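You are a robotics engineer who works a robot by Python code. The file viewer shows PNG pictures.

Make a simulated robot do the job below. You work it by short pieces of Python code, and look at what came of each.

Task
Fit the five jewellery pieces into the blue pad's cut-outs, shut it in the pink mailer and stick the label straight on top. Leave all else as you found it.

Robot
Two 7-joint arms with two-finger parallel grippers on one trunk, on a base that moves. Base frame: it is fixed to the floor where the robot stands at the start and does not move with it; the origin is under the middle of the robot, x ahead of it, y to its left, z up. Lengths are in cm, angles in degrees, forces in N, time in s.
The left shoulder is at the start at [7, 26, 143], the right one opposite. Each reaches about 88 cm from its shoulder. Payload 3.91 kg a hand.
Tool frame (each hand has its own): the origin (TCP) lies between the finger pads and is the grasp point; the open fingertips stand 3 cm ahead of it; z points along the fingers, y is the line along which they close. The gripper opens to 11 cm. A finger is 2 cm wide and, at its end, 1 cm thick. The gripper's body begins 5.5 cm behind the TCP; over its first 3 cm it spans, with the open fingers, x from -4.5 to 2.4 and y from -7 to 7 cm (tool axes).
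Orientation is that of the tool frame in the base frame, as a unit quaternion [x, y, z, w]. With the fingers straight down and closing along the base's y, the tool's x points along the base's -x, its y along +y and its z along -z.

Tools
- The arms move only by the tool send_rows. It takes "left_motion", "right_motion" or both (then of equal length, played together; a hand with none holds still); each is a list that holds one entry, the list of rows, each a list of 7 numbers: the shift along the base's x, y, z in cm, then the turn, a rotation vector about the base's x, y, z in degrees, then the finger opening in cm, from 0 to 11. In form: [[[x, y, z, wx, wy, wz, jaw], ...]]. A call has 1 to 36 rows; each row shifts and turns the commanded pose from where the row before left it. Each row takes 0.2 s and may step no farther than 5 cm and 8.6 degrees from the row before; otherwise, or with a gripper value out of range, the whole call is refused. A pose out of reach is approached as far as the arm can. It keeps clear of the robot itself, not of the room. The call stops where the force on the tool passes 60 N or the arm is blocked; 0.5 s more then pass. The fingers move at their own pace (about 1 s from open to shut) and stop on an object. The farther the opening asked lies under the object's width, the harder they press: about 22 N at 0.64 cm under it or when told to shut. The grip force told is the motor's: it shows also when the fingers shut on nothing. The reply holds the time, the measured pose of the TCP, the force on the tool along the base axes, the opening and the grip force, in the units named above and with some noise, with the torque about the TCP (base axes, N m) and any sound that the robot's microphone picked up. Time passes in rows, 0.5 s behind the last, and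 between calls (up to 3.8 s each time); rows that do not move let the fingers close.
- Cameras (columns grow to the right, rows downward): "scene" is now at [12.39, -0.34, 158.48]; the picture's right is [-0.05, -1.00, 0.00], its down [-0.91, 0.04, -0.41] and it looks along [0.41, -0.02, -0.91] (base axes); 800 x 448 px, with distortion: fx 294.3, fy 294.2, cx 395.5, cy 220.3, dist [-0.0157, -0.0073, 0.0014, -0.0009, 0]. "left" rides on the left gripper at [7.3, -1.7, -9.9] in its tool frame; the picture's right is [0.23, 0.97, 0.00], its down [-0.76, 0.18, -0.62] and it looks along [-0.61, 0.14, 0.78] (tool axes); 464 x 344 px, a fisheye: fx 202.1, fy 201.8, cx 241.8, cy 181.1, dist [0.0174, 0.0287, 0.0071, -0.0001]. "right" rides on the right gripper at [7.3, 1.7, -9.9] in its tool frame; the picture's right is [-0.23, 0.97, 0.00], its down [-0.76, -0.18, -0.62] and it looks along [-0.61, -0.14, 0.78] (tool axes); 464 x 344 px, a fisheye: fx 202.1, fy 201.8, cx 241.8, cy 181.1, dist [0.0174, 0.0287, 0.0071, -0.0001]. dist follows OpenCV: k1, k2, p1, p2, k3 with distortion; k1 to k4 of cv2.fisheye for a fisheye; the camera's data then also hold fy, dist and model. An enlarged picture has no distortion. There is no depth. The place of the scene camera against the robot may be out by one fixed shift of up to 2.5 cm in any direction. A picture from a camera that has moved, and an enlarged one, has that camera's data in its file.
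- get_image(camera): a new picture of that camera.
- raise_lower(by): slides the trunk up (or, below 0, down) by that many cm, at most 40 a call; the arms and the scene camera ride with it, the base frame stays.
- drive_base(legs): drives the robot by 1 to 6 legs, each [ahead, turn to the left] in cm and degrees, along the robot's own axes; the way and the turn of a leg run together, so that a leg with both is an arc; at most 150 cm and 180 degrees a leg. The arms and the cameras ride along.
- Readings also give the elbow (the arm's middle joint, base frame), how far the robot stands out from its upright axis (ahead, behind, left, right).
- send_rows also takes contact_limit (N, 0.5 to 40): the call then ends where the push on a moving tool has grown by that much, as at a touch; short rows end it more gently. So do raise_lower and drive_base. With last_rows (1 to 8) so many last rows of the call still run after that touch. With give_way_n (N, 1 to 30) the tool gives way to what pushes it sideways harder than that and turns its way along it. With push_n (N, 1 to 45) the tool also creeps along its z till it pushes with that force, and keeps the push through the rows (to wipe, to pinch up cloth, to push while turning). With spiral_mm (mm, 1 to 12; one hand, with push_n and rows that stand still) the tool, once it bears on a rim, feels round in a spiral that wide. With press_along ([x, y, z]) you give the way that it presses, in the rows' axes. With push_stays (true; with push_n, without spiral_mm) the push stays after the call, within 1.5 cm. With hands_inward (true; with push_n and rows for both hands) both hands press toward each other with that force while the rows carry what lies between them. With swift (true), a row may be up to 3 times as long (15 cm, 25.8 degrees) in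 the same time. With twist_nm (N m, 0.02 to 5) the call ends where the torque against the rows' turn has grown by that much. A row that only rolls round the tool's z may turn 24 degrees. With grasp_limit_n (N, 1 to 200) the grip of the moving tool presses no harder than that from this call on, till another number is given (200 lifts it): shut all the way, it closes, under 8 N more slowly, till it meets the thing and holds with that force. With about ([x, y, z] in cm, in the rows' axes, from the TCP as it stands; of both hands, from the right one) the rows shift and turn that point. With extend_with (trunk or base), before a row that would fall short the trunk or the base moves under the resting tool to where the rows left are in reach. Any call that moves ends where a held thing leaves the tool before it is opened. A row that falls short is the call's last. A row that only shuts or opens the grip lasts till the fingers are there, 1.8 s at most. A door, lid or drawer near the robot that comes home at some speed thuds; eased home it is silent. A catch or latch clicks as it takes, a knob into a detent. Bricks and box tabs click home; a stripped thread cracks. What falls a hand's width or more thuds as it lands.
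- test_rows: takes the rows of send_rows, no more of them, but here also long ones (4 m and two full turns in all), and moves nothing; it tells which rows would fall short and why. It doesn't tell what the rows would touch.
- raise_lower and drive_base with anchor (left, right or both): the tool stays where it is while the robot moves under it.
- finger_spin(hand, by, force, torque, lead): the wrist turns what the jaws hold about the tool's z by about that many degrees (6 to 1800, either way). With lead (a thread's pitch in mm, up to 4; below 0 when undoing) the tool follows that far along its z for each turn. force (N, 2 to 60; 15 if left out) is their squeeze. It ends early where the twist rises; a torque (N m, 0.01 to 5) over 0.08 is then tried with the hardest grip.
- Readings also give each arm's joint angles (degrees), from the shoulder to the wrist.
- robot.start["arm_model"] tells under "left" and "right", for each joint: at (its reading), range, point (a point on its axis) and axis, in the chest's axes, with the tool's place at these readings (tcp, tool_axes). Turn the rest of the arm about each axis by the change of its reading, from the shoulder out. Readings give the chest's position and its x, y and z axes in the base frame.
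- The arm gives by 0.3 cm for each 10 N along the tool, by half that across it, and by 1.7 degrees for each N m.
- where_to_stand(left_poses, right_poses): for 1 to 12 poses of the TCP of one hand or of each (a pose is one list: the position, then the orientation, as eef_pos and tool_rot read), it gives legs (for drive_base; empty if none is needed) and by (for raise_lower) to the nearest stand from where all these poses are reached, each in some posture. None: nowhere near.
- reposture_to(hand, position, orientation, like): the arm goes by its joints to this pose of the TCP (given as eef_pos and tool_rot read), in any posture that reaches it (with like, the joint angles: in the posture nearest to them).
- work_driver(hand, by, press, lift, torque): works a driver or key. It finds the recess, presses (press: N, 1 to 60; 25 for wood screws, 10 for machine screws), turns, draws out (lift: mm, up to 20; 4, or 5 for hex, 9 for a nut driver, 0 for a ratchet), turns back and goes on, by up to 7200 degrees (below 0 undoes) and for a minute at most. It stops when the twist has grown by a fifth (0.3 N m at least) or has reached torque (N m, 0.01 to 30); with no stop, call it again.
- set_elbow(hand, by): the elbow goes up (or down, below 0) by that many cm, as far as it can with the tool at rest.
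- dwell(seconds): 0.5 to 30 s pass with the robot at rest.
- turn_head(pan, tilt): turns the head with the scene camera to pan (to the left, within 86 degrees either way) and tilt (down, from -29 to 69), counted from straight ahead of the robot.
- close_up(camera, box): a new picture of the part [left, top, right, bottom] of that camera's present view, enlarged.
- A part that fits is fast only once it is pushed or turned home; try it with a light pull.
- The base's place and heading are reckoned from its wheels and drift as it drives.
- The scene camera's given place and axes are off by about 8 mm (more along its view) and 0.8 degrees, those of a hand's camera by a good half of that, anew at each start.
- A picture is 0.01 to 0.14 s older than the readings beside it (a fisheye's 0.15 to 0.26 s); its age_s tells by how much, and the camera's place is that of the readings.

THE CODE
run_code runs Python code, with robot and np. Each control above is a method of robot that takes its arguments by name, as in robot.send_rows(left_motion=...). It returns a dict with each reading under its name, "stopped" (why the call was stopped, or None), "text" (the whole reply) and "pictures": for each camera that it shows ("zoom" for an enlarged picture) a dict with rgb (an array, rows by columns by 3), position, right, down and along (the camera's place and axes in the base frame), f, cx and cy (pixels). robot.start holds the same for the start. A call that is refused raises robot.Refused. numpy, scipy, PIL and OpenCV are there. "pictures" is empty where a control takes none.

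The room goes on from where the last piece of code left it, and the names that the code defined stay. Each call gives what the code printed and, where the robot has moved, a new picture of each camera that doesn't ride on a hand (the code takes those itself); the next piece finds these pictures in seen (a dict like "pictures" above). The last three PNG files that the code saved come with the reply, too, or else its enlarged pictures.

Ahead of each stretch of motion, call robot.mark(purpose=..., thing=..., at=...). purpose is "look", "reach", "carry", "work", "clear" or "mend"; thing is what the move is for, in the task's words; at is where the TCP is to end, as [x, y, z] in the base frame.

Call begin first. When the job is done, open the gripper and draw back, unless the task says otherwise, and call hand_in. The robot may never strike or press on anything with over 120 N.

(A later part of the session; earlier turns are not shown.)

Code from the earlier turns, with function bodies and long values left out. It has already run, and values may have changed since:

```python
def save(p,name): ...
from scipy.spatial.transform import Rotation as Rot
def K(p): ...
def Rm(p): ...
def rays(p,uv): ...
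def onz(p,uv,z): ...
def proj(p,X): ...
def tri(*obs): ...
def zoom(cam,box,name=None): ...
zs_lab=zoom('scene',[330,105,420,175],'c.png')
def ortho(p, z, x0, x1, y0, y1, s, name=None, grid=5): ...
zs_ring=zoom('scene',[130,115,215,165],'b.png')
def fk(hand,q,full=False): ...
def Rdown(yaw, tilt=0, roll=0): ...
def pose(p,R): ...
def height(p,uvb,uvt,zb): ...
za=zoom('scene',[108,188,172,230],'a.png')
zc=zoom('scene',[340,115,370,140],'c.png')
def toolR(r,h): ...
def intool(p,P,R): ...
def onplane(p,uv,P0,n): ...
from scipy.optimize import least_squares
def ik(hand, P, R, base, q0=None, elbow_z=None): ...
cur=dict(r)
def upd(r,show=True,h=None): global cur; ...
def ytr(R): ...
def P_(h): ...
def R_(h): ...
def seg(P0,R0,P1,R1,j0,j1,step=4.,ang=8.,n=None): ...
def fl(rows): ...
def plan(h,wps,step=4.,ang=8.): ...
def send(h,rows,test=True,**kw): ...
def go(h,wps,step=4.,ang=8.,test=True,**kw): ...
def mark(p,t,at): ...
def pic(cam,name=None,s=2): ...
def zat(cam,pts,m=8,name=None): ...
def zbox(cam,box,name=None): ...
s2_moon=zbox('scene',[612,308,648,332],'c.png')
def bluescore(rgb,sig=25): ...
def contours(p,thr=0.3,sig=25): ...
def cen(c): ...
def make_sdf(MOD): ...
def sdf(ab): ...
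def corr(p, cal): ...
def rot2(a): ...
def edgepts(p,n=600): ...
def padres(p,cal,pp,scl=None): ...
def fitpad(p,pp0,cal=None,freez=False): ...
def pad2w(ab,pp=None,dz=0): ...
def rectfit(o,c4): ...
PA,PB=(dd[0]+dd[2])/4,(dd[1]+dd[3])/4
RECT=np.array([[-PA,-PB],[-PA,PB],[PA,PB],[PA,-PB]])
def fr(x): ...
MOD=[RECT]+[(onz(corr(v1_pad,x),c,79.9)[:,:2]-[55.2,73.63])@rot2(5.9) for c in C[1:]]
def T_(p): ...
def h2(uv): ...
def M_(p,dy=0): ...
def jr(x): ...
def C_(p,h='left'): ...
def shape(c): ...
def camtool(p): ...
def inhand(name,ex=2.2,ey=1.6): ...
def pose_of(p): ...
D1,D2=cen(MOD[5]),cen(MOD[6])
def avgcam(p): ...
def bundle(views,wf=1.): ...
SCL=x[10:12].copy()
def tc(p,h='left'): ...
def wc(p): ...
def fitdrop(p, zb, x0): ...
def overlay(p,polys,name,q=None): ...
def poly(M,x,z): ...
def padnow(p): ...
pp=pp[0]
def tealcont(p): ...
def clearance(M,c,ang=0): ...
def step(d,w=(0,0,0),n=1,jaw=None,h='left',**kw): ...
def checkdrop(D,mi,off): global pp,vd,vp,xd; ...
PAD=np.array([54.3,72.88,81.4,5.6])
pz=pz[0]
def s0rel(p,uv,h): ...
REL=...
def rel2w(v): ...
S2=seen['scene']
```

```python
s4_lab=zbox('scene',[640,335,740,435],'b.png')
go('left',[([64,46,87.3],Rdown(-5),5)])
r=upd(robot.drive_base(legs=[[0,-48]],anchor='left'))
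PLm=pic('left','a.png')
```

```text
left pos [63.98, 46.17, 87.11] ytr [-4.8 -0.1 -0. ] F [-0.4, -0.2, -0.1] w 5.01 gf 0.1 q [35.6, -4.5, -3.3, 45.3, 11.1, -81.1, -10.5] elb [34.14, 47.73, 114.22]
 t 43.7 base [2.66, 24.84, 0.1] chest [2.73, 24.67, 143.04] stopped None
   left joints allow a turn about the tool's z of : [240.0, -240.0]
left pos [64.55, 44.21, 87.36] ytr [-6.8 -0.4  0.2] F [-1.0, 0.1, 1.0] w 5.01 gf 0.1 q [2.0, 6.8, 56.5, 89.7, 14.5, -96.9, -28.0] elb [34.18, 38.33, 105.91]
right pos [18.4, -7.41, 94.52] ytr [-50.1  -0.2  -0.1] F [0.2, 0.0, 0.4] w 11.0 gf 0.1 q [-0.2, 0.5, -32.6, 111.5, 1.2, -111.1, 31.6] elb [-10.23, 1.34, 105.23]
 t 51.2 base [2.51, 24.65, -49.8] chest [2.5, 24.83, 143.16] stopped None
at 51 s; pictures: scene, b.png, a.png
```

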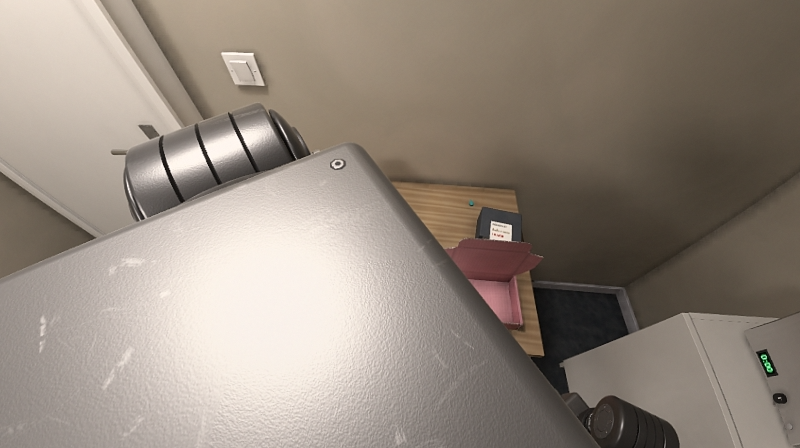

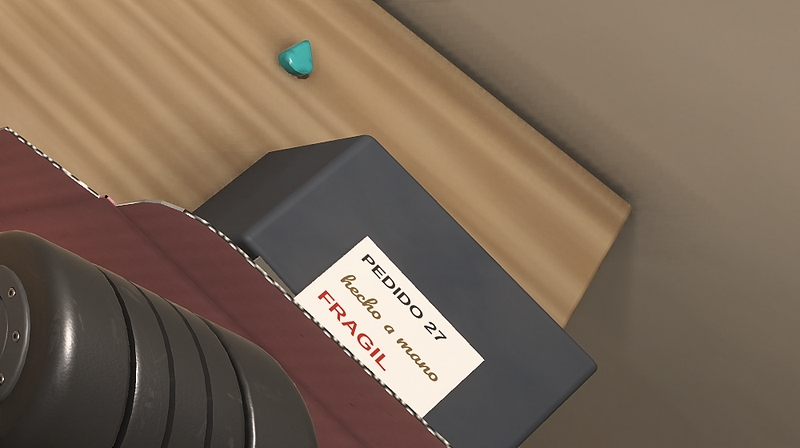

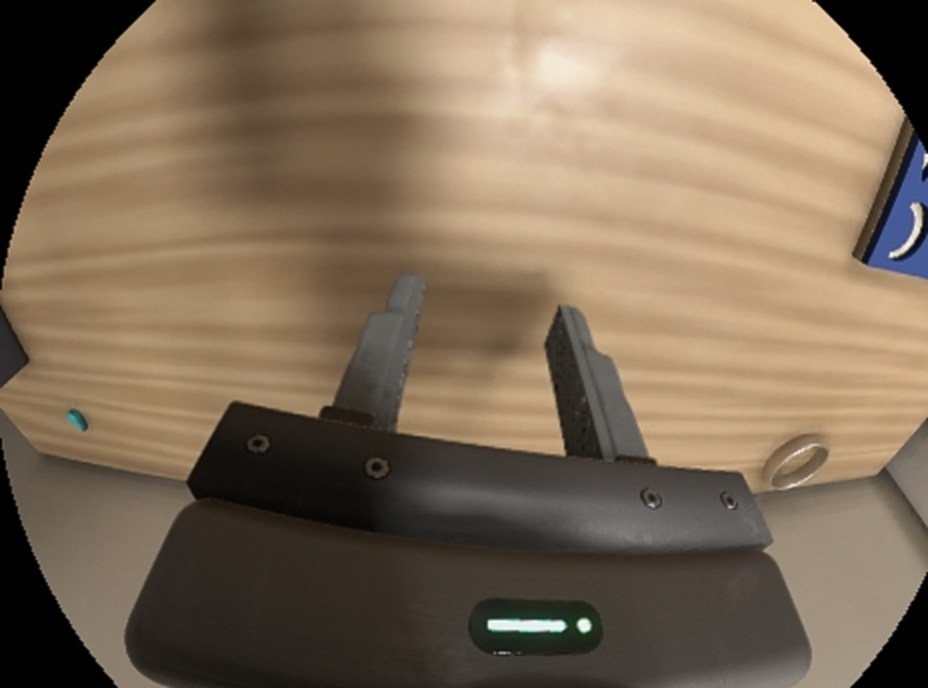

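```python
print(onz(C_(PLm),h2((867,265)),81.4),pad2w([PA,-PB]))
print('ring',onz(C_(PLm),h2((800,465)),81.4),'dropB',onz(C_(PLm),h2((77,420)),80.5))
mark('reach','jewellery piece (moon)',[78,36.5,83.4])
go('left',[([78,36.5,87],Rdown(-10),3.5)])
PLm=pic('left','a.png')
vm1=zat('left',[[75.5,33.5,81],[80.5,33.5,81],[75.5,39,81],[80.5,39,81]],2,'b.png')
```

```text
[[60.18 65.49 81.4 ]] [[59.31 66.94 81.4 ]]
ring [[77.97 73.02 81.4 ]] dropB [[80.55  8.08 80.5 ]]
left pos [78.03, 36.32, 86.89] ytr [-9.9 -0.1  0.1] F [0.4, -1.1, 0.1] w 3.51 gf 0.1 q [20.1, 20.4, 45.2, 57.8, 12.8, -86.0, -21.4] elb [47.39, 35.14, 111.24]
 t 53.1 base [2.51, 24.65, -49.8] chest [2.55, 24.82, 143.15] stopped None
   left joints allow a turn about the tool's z of : [320.0, -320.0]
at 53 s; pictures: scene, a.png, b.png
```

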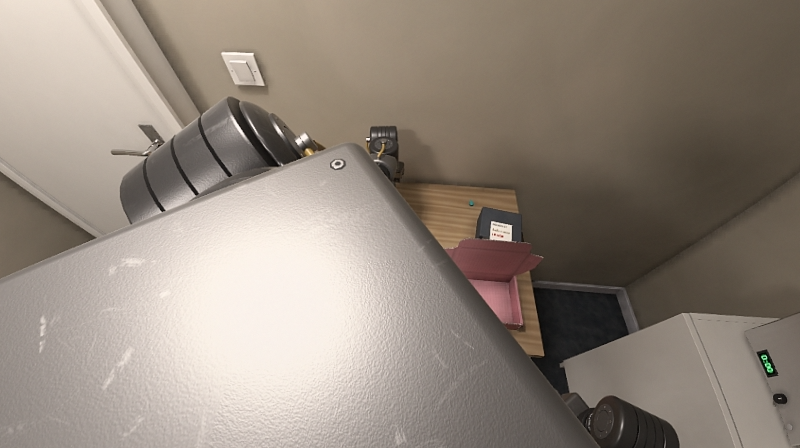

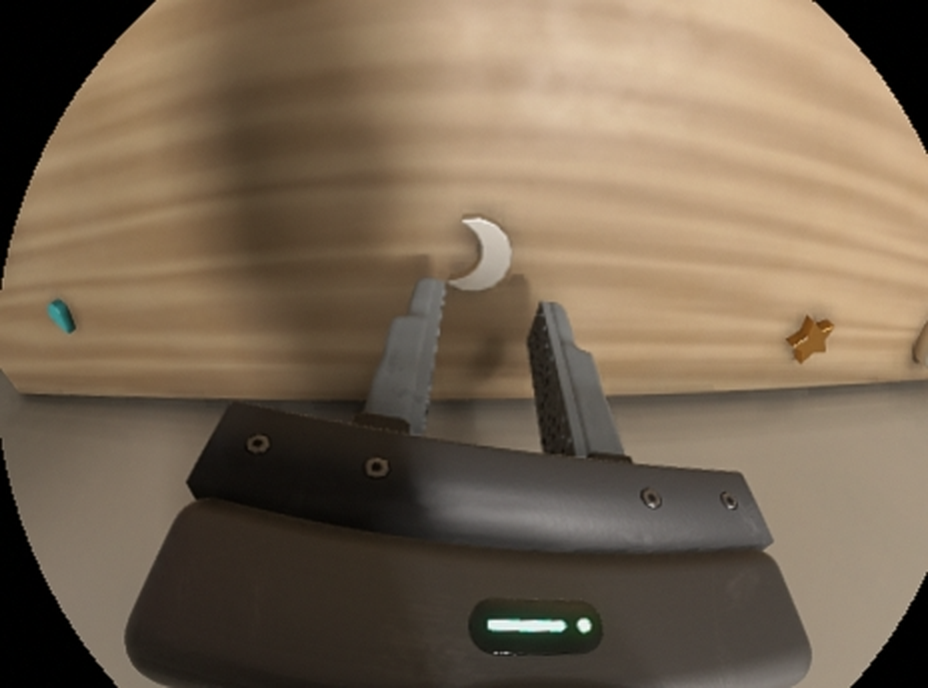

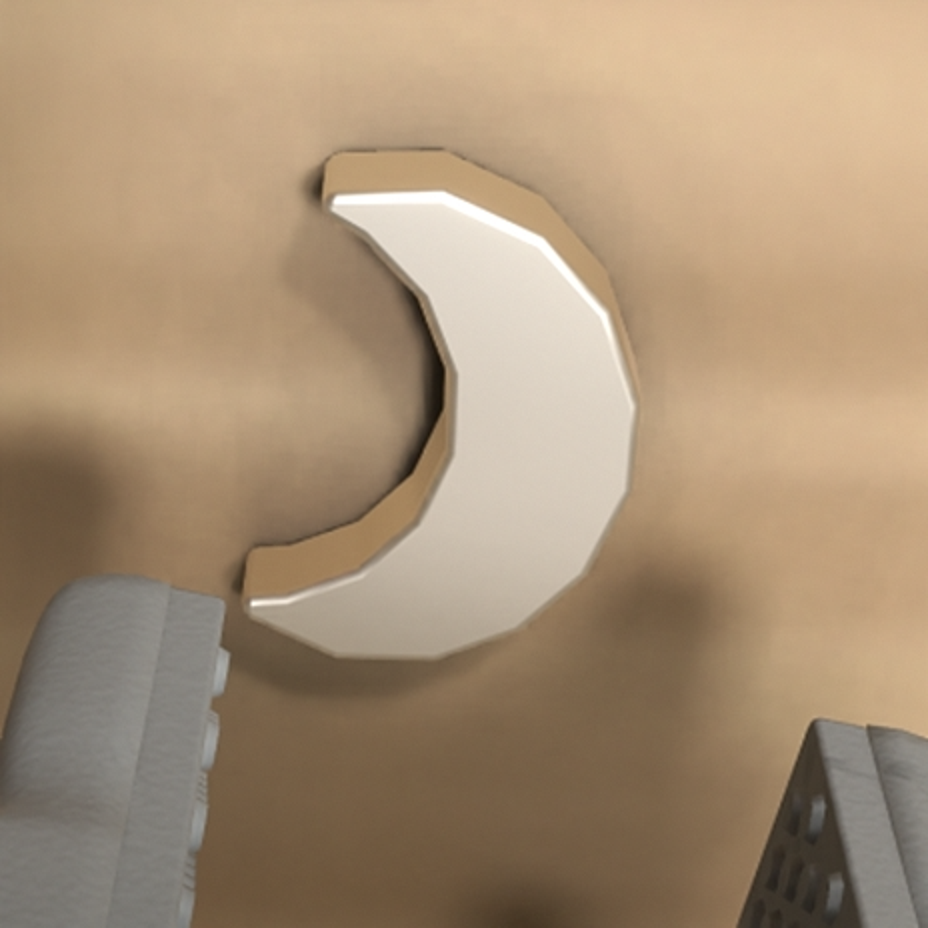

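```python
q=wc(vm1)
print(height(q,h2((446,150)),h2((446,191)),80),height(q,h2((359,521)),h2((360,571)),80),height(q,h2((251,549)),h2((249,599)),80))
HM=.78
mv=[(330,196),(446,190),(544,234),(608,309),(638,406),(628,494),(586,574),(521,630),(436,660),(336,657),(246,610),(248,598),(287,596),(360,570),(415,522),(447,455),(450,373),(421,299),(366,240),(328,210)]
W=onz(q,h2(mv),80+HM)[:,:2];cm=cen(W)
def dense(w,n=8): return np.vstack([np.linspace(w[i-1],w[i],n,endpoint=False) for i in range(len(w))])
CM=cen(MOD[3])
def bestfit(W,cm,CM,a0):
    Dn=dense(W-cm)
    s=least_squares(lambda x:sdf((Dn@rot2(x[2]))/SCL+CM+x[:2]-1)-x[3],[1,1,a0,.08],diff_step=3e-3);x=s.x
    return (W-cm)@rot2(x[2])+(x[:2]-1)*SCL,x[2],x[3],s.fun.std()
MOON,am,cl,e=bestfit(W,cm,CM,-10);print(cm,am,cl,e);print(MOON.round(2).tolist())
print('wall',onz(C_(PLm),h2([(22,394),(220,400),(480,402),(700,394),(920,381)]),80))
print('star',onz(C_(PLm),h2((814,340)),80.8),'dropB',onz(C_(PLm),h2((60,315)),80.6))
vs0=zbox('left',[385,148,464,200],'a.png')
```

```text
(array([75.38, 35.94, 80.  ]), np.float64(0.86), np.float64(0.14281872891654498)) (array([78.16, 35.41, 80.  ]), np.float64(0.84), np.float64(2.196657635931588)) (array([78.43, 34.59, 80.  ]), np.float64(0.8200000000000001), np.float64(2.579112097102371))
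[77.27 36.3 ] -10.14586347001483 0.09666351011636598 0.016389980421055238
[[-1.58, -1.38], [-1.79, -0.64], [-1.66, 0.07], [-1.26, 0.62], [-0.63, 1.01], [0.02, 1.11], [0.7, 0.98], [1.24, 0.62], [1.63, 0.06], [1.77, -0.68], [1.54, -1.41], [1.44, -1.41], [1.36, -1.13], [1.03, -0.65], [0.57, -0.34], [0.02, -0.22], [-0.57, -0.34], [-1.04, -0.64], [-1.35, -1.09], [-1.49, -1.38]]
wall [[89.74 -8.08 80.  ]
 [87.91 18.4  80.  ]
 [86.77 36.36 80.  ]
 [85.71 50.57 80.  ]
 [84.03 74.98 80.  ]]
star [[80.37 56.91 80.8 ]] dropB [[80.49  7.14 80.6 ]]
at 53 s; pictures: a.png
```

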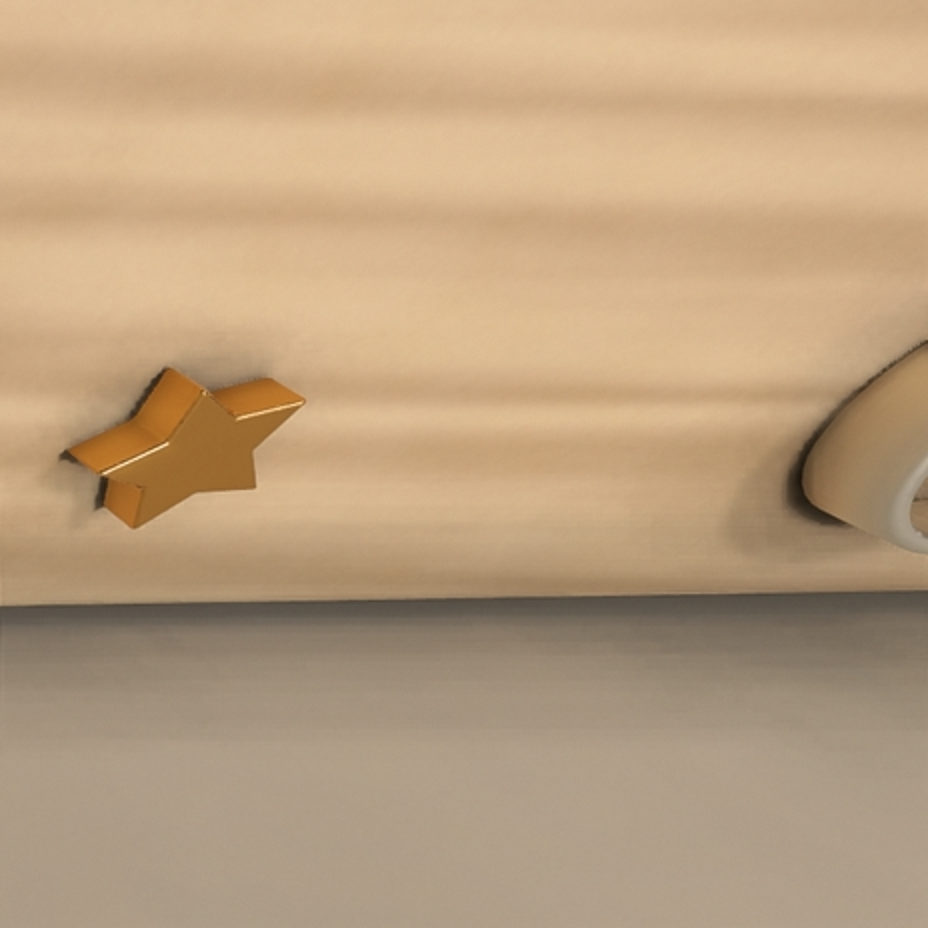

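```python
HM=.85
W=onz(q,h2(mv),80+HM)[:,:2];cm=cen(W);MOON,am,cl,e=bestfit(W,cm,CM,-10);print(cm,am,cl)
def est(h='left'):
    p=robot.get_image(camera='left')['pictures']['left'];p['P']=P_('left');p['R']=R_('left');return pose_of(p)
Pe,Re=est()
g=np.r_[cm+rot2(am)@[0,.255],83.42]
go('left',[(g+P_('left')-Pe,Rdown(am),3.0,1.2)])
vm2=inhand('a.png',2.6,2.2)
```

```text
[77.24 36.29] -10.094253032081571 0.09989094693244162
left pos [77.22, 36.72, 83.44] ytr [-10.3   0.3   0.1] F [0.0, -0.5, -0.9] w 3.02 gf 0.0 q [20.1, 19.8, 47.1, 51.8, 11.3, -79.1, -21.7] elb [47.24, 35.03, 110.93]
 t 54.9 base [2.51, 24.65, -49.8] chest [2.49, 24.83, 143.16] stopped None
   left joints allow a turn about the tool's z of : [330.0, -310.0]
at 55 s; pictures: scene, a.png
```

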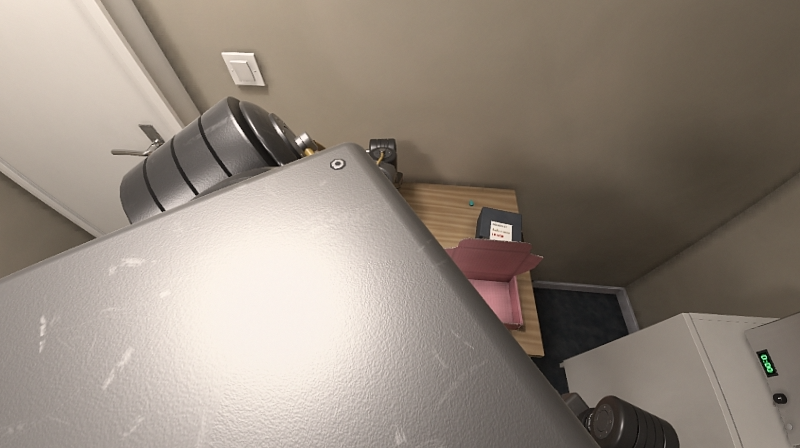

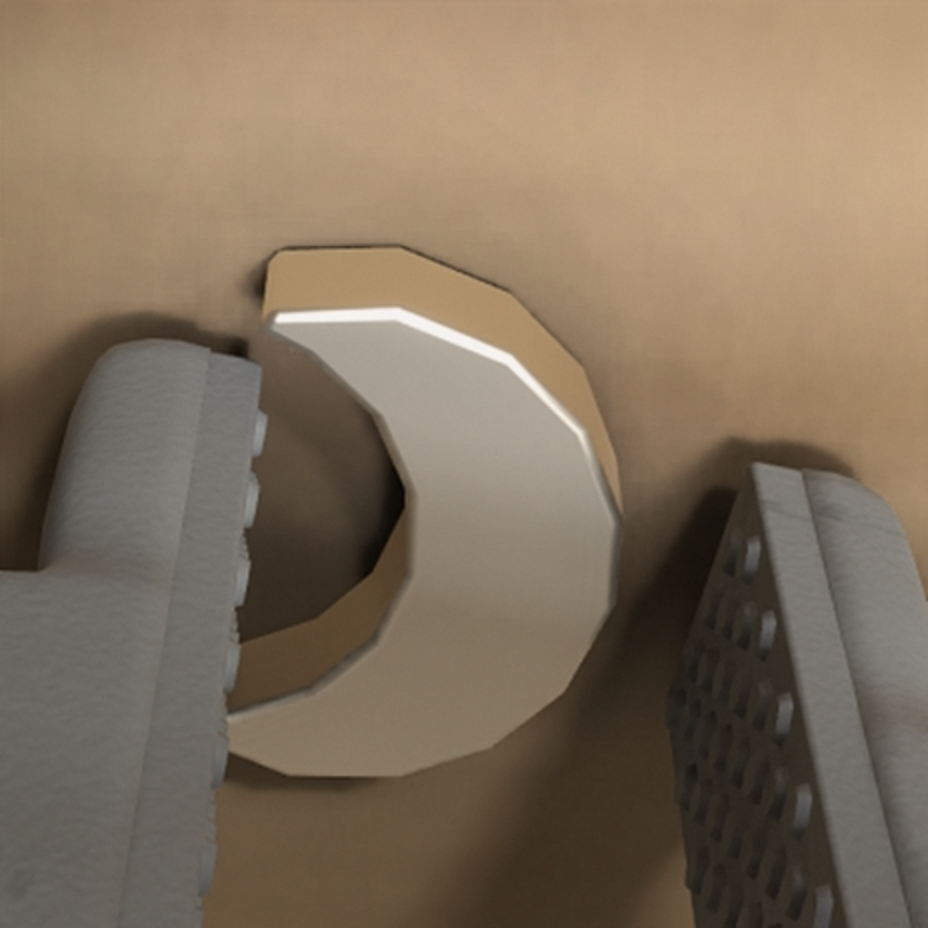

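```python
def fitverts(q,M,uv,x0,z0,freez=False):
    uv=h2(uv);M=np.asarray(M)
    f=lambda x:np.r_[(proj(q,poly(M,x[:3],x[3] if freez else z0))-uv).ravel(),(x[3]-z0)*1e-3]
    s=least_squares(f,np.r_[x0,z0]);return s.x,s.fun.std()
x,e=fitverts(wc(vm2),MOON[1:10],[(399,307),(513,353),(587,430),(624,522),(614,608),(566,692),(492,747),(403,776),(289,774)],[*cm,am],80.85,True)
Pe,Re=pose_of(vm2);print(x,e,Pe,'in hand',(x[:2]-Pe[:2])@rot2(x[2]))
d=x[:2]+rot2(x[2])@[0,.255]-Pe[:2];print(d)
if np.linalg.norm(d)<.4 and abs(x[3]-80.85)<.2:
    send('left',[[*d,0,0,0,0,2.4],[0,0,0,0,0,0,0]],test=False,grasp_limit_n=12)
    vm3=inhand('a.png',2.6,2.2)
```

```text
[77.27 36.51 -9.82 81.02] 1.0131076311687814 [77.23 36.71 83.49] in hand [ 0.07 -0.19]
[0.08 0.05]
left pos [77.38, 36.68, 83.43] ytr [-10.3   0.2   0.1] F [0.0, 1.0, -0.5] w 1.72 gf 10.4 q [20.3, 20.0, 47.0, 51.3, 11.2, -79.0, -21.7] elb [47.81, 35.46, 111.27]
 t 56.3 base [2.51, 24.65, -49.8] chest [2.5, 24.82, 143.16] stopped None
   left joints allow a turn about the tool's z of : [330.0, -310.0]
at 56 s; pictures: scene, a.png
```

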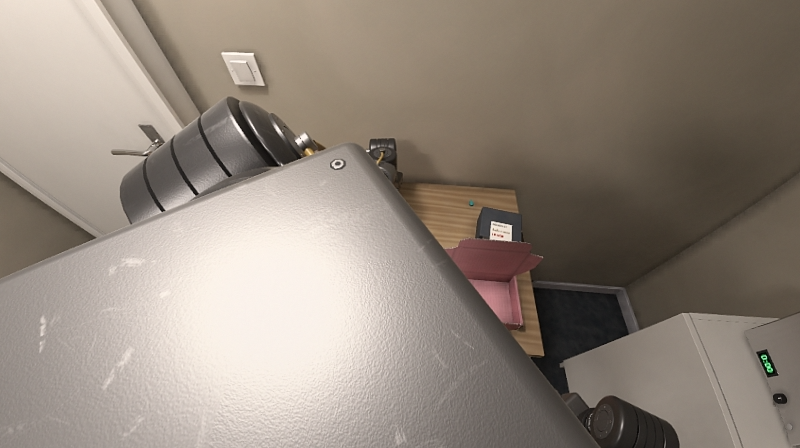

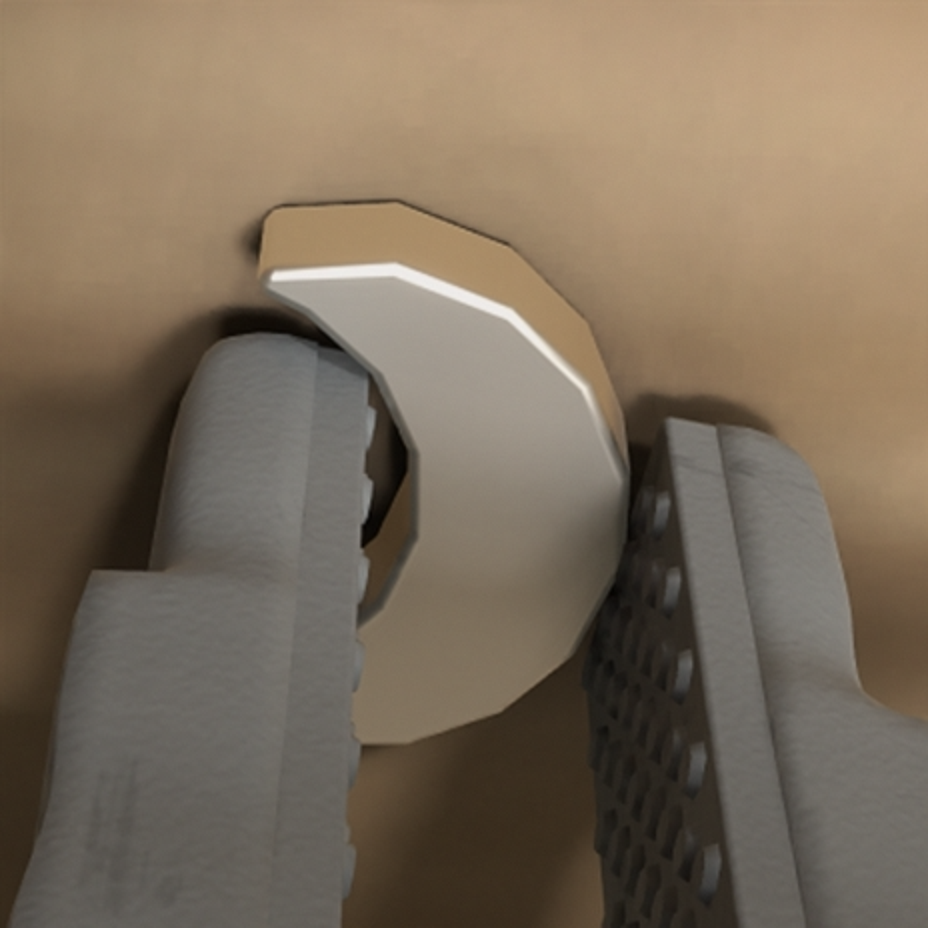

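```python
PAD=np.array([0,0,81.4,4.0]);PAD[:2]=np.array([60.18,65.49])-pad2w([PA,-PB])[0,:2];print(PAD)
mi=[1,2,3,4,6,7,8,15,16,17]
x,e=fitverts(wc(vm3),MOON[mi],[(397,263),(513,308),(591,386),(629,477),(573,653),(501,712),(411,742),(411,540),(412,454),(380,376)],[*cm,am],80.85,True);Pe,Re=pose_of(vm3);print(x,e,Pe,ytr(Re))
tg=pad2w(CM+[0,.255])[0]
mark('carry','jewellery piece (moon)',tg+[0,0,3.05])
go('left',[(P_('left')+[0,0,2],None,None,1.),([70,48,87.5],Rdown(-4)),([tg[0]+.5,tg[1]-1,87],Rdown(4)),([tg[0],tg[1],86],None,None,1.)])
vp=zat('left',pad2w(RECT),4,'a.png');vd=inhand('b.png',2.6,2.2);print(padnow(vp))
```

```text
[55.33 71.56 81.4   4.  ]
[77.28 36.48 -8.85 80.94] 1.0504503672610006 [77.32 36.69 83.45] [-10.3   0.2   0.1]
left pos [57.59, 68.53, 86.05] ytr [ 4.1 -0.  -0.1] F [0.2, -0.1, 0.3] w 1.71 gf 10.3 q [-1.7, 16.1, 96.0, 74.9, 4.3, -91.2, -46.1] elb [36.37, 46.14, 107.54]
 t 59.7 base [2.51, 24.65, -49.8] chest [2.5, 24.84, 143.16] stopped None
   left joints allow a turn about the tool's z of : [300.0, -330.0]
(array([55.56, 71.37, 81.35,  3.94]), np.float64(0.012395870401647253), np.float64(0.8801996672212978))
at 60 s; pictures: scene, a.png, b.png
```

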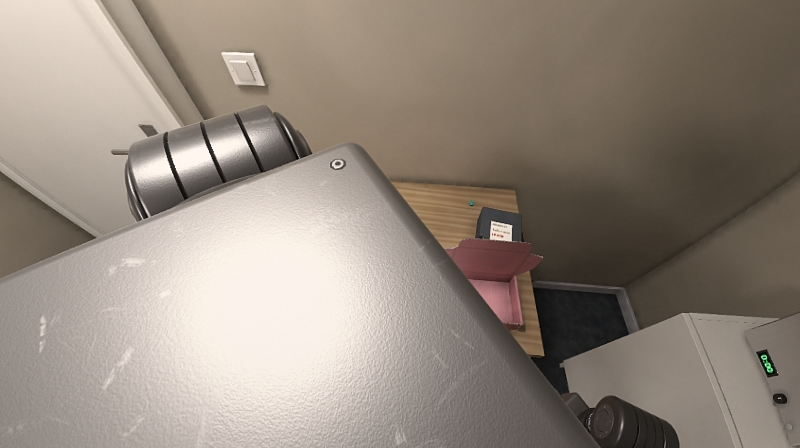

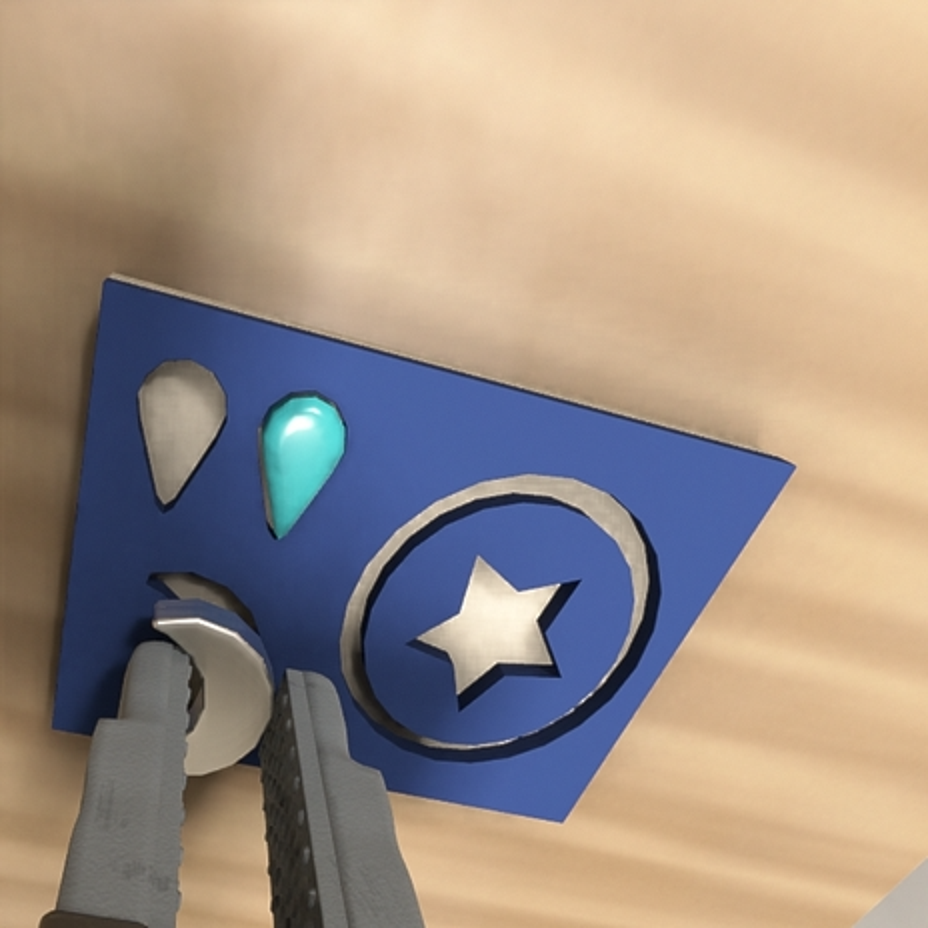

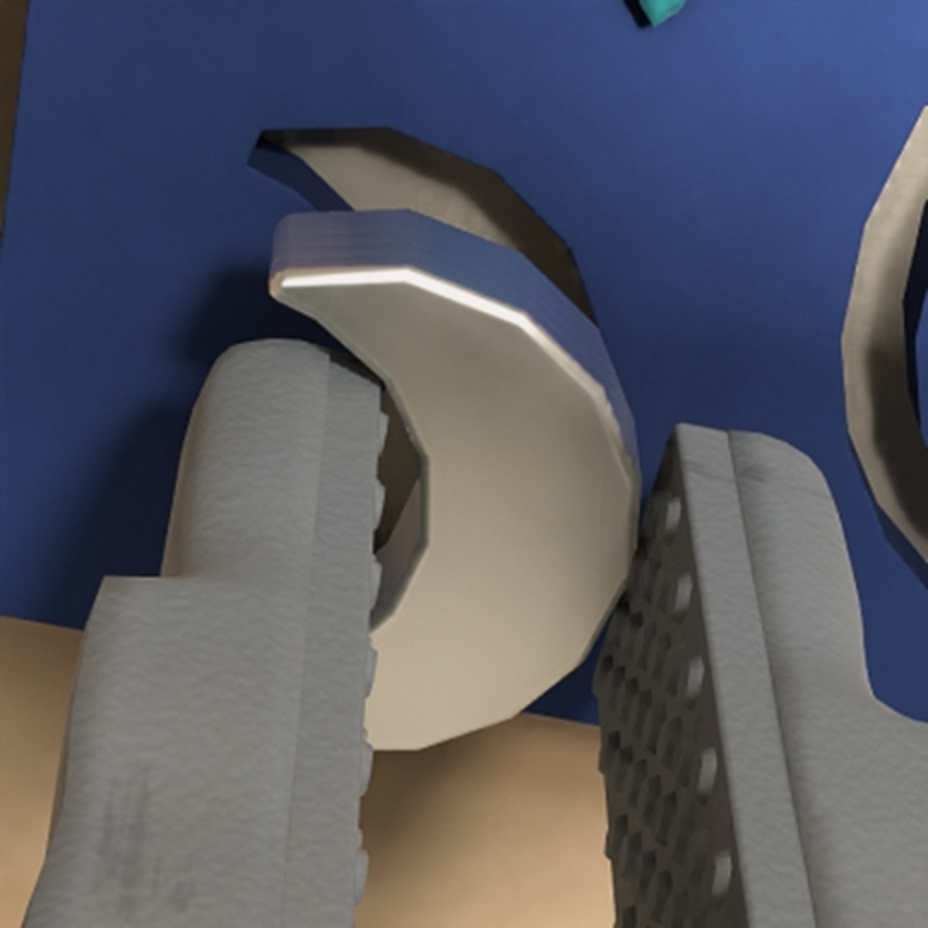

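```python
PAD=padnow(vp)[0]
def sethold(p,M,x,zb,H,C,mi):
    global HOLD
    P,R=pose_of(p);Ri=R.inv()
    HOLD=dict(M=M,H=H,C=C,mi=mi,o=Ri.apply(np.r_[x[:2],zb]-P),R=Ri*Rot.from_euler('z',x[2],degrees=True))
def check(sym=360,ex=2.6,ey=2.2,name='a.png'):
    global vp,vd,pp,need
    vp=zat('left',pad2w(RECT),4);vd=inhand(None,ex,ey)
    P,R=pose_of(vd);f=padnow(vp);pp=f[0]
    o=P+R.apply(HOLD['o']);Ro=R*HOLD['R'];e=Ro.as_euler('ZYX',degrees=True)
    t=pad2w(HOLD['C'],pp)[0];da=(pp[3]-e[0]+sym/2)%sym-sym/2
    need=np.r_[t-o,da];print('pad',f,'piece',o,e);print('need',need.round(3).tolist())
    M3=np.c_[HOLD['M'],np.zeros(len(HOLD['M']))];B=o+Ro.apply(M3);Tp=o+Ro.apply(M3+[0,0,HOLD['H']]);S=B.copy();S[:,2]=pp[2]
    overlay(vd,[(Tp,'yellow'),(S,'lime')]+[(pad2w(MOD[m],pp),'red') for m in HOLD['mi']],name)
    return need
x,e=fitverts(wc(vm3),MOON[mi],[(397,263),(513,308),(591,386),(629,477),(573,653),(501,712),(411,742),(411,540),(412,454),(380,376)],[*cm,am],80.88)
sethold(vm3,MOON,x,80.03,.85,CM,[3])
n=check()
send('left',[[n[0],n[1],-.2,0,0,n[3],0]]+[[0,0,(n[2]+.2+.35)/3,0,0,0,0]]*3+[[0]*7],test=False)
n=check()
```

```text
pad (array([55.56, 71.37, 81.35,  3.92]), np.float64(0.0114229792357938), np.float64(0.8935108153078203)) piece [57.54 68.34 82.68] [ 5.6   0.22 -0.23]
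need [0.174, -0.197, -1.329, -1.675]
left pos [57.72, 68.35, 85.01] ytr [ 2.5 -0.1 -0.1] F [1.0, -0.5, 0.6] w 1.71 gf 10.7 q [-1.6, 16.3, 95.8, 72.6, 3.6, -89.1, -46.8] elb [36.45, 45.86, 107.76]
 t 60.9 base [2.51, 24.65, -49.8] chest [2.51, 24.83, 143.16] stopped None
   left joints allow a turn about the tool's z of : [300.0, -330.0]
pad (array([55.61, 71.41, 81.28,  3.88]), np.float64(0.01166206874912103), np.float64(0.8469217970049917)) piece [57.71 68.17 81.6 ] [ 4.04  0.26 -0.26]
need [0.051, 0.009, -0.317, -0.161]
at 61 s; pictures: scene, a.png
```

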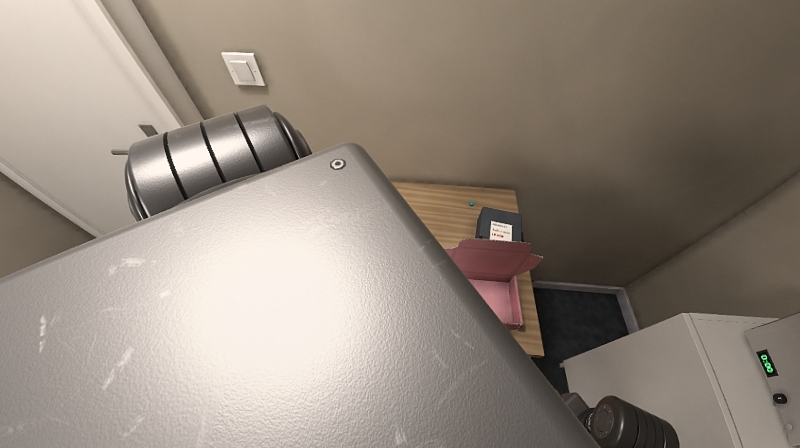

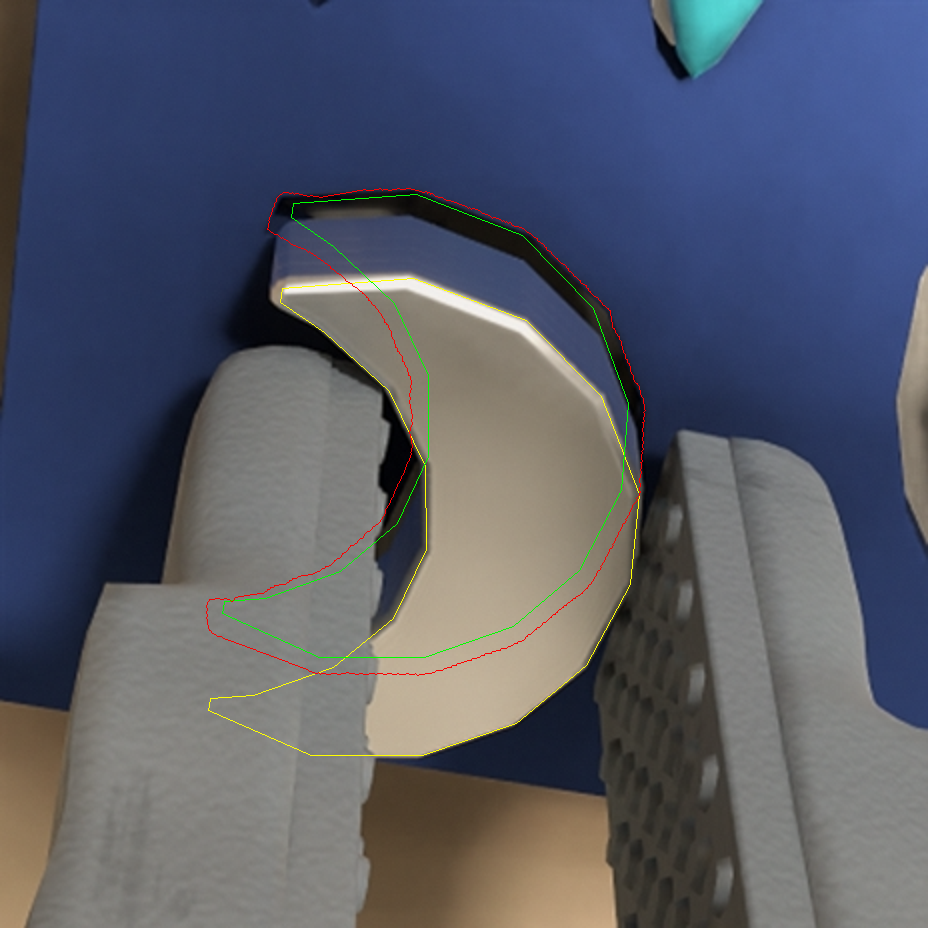

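```python
send('left',[[.045,.01,-.1,0,0,0,0]]+[[0,0,-.1,0,0,0,0]]*6,test=False,contact_limit=2.5)
n=check()
```

```text
left pos [57.9, 68.48, 84.32] ytr [ 2.7 -0.1 -0.1] F [-1.3, -0.5, 1.8] w 1.71 gf 10.4 q [-1.5, 16.6, 95.9, 71.1, 3.5, -87.9, -46.7] elb [36.75, 45.93, 107.54]
 t 62.6 base [2.51, 24.65, -49.8] chest [2.49, 24.82, 143.16] stopped None
   left joints allow a turn about the tool's z of : [300.0, -320.0]
pad (array([55.73, 71.49, 81.33,  3.99]), np.float64(0.011821331874988138), np.float64(0.8635607321131448)) piece [57.9  68.27 80.98] [ 4.15  0.3  -0.2 ]
need [-0.009, -0.005, 0.352, -0.157]
at 63 s; pictures: scene, a.png
```

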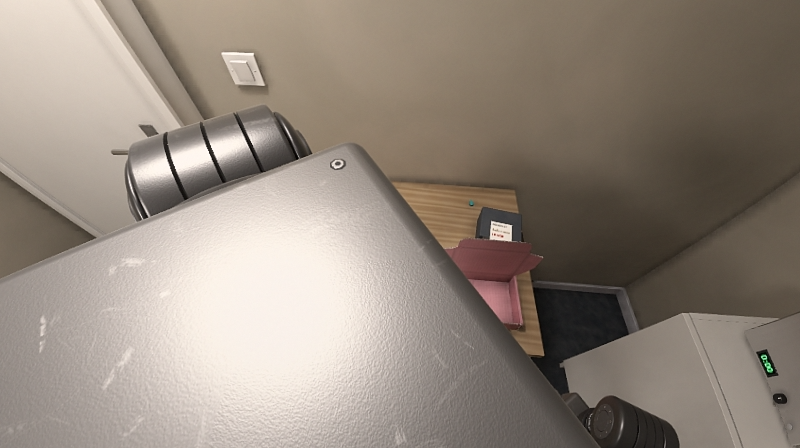

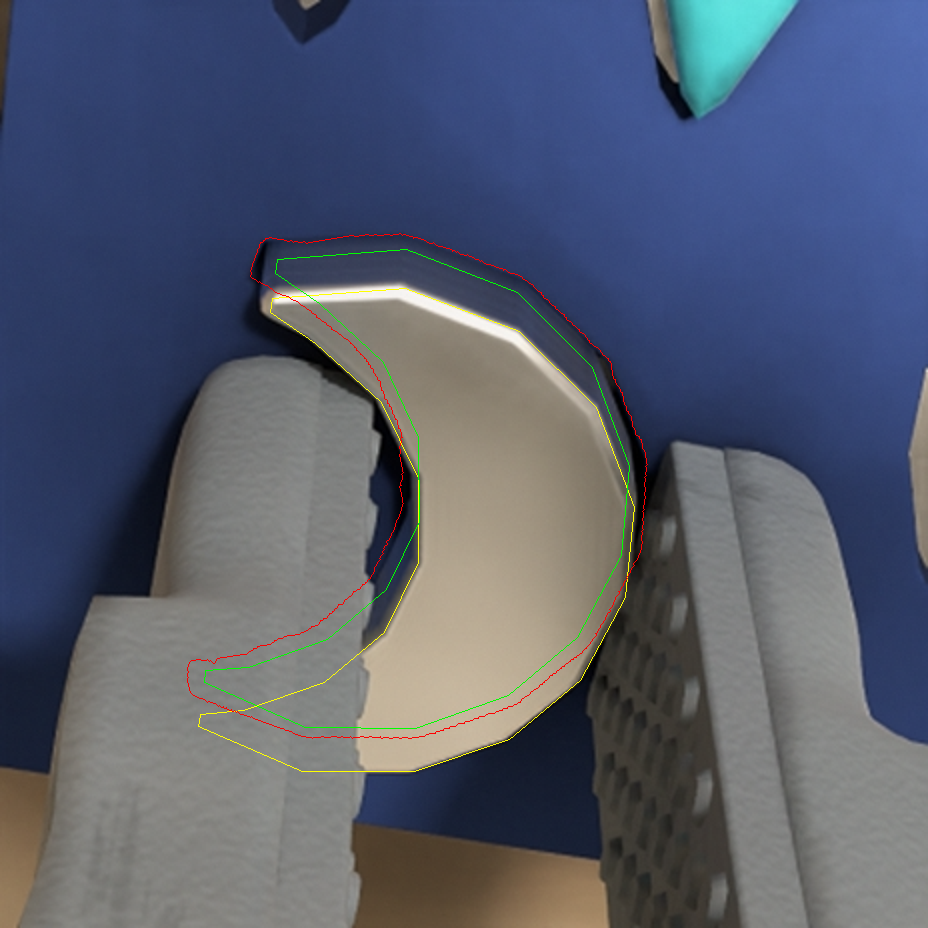

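```python
print(cur['stands out'],(P_('left')[:2]-cur['robot x, y, heading'][:2])@rot2(-49.8))
mark('clear','jewellery piece (moon)',P_('left')+[0,0,2.5])
send('left',[[0,0,0,0,0,0,2.5],[0,0,.5,0,0,0,2.5],[0,0,2,0,0,0,2.5]],test=False)
vp=zat('left',pad2w(RECT),4);PAD=padnow(vp)[0];print(PAD)
vm5=zat('left',pad2w(MOD[3]),4)
overlay(vm5,[(poly(MOON,[*pad2w(CM)[0,:2],PAD[3]],PAD[2]+.25),'yellow')],'a.png')
q=wc(vs0);tips=onz(q,h2([(205,392),(305,402),(256,489),(135,528),(101,473)]),80.85);cs_=tips.mean(0);print('star',cs_,np.linalg.norm(tips-cs_,axis=1),np.degrees(np.arctan2(*(tips-cs_)[:,[1,0]].T))%72)
print(onz(q,h2([(0,606),(927,590)]),80))
```

```text
[40.1, 28.4, 75.7, 32.8] [ 2.27 70.6 ]
left pos [57.67, 68.31, 86.93] ytr [ 2.7 -0.  -0.1] F [-0.4, 0.0, -0.2] w 2.53 gf 0.0 q [-1.7, 16.0, 95.5, 76.6, 3.7, -92.6, -46.5] elb [36.56, 46.16, 107.26]
 t 64.1 base [2.51, 24.65, -49.8] chest [2.47, 24.8, 143.15] stopped None
   left joints allow a turn about the tool's z of : [300.0, -330.0]
[55.6  71.44 81.44  4.02]
star [80.53 56.93 80.85] [1.68 1.69 1.72 1.69 1.7 ] [68.11 68.57 68.16 67.73 67.93]
[[85.13 56.33 80.  ]
 [83.73 76.47 80.  ]]
at 64 s; pictures: scene, a.png
```

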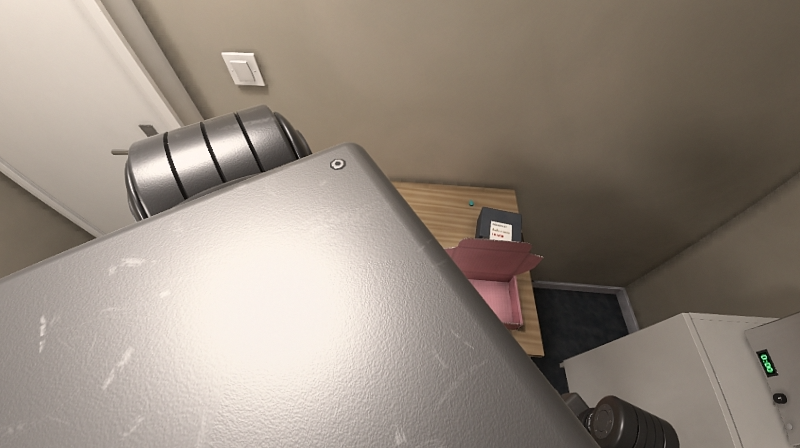

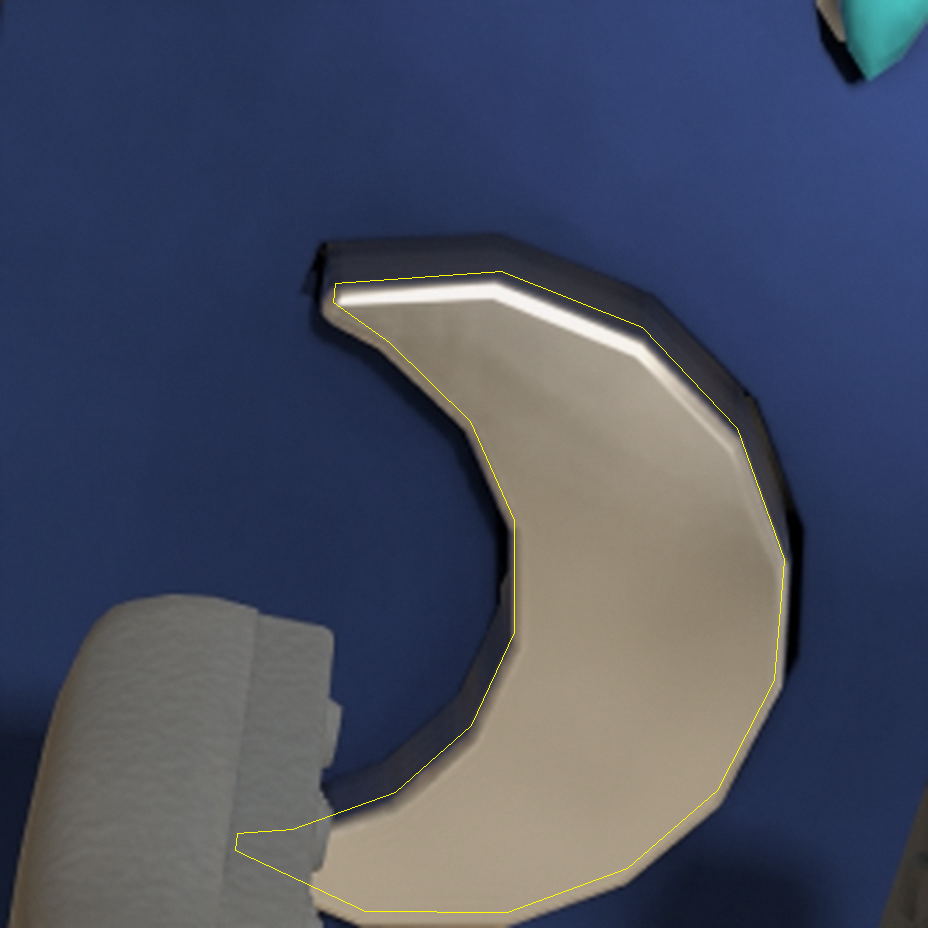

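```python
x,e=fitverts(wc(vm5),MOON[[1,2,3,4,5,6,7,15,16,17]],[(497,283),(644,342),(740,441),(789,572),(783,692),(722,806),(626,884),(514,651),(512,531),(464,432)],[*pad2w(CM)[0,:2],4],81.7,True);print(x,e,pad2w(CM))
z=zat('left',pad2w(MOD[3],dz=.4),12)
overlay(z,[(poly(MOON,[*pad2w(CM)[0,:2],PAD[3]],PAD[2]+.5),'yellow'),(pad2w(MOD[3]),'red')],'a.png')
z2=zat('left',pad2w(CM+[-1.6,-1.2],dz=.2),14,'b.png')
```

```text
[57.69 68.2   4.33 81.97] 1.1741444761383102 [[57.76 68.22 81.44]]
at 64 s; pictures: a.png, b.png
```

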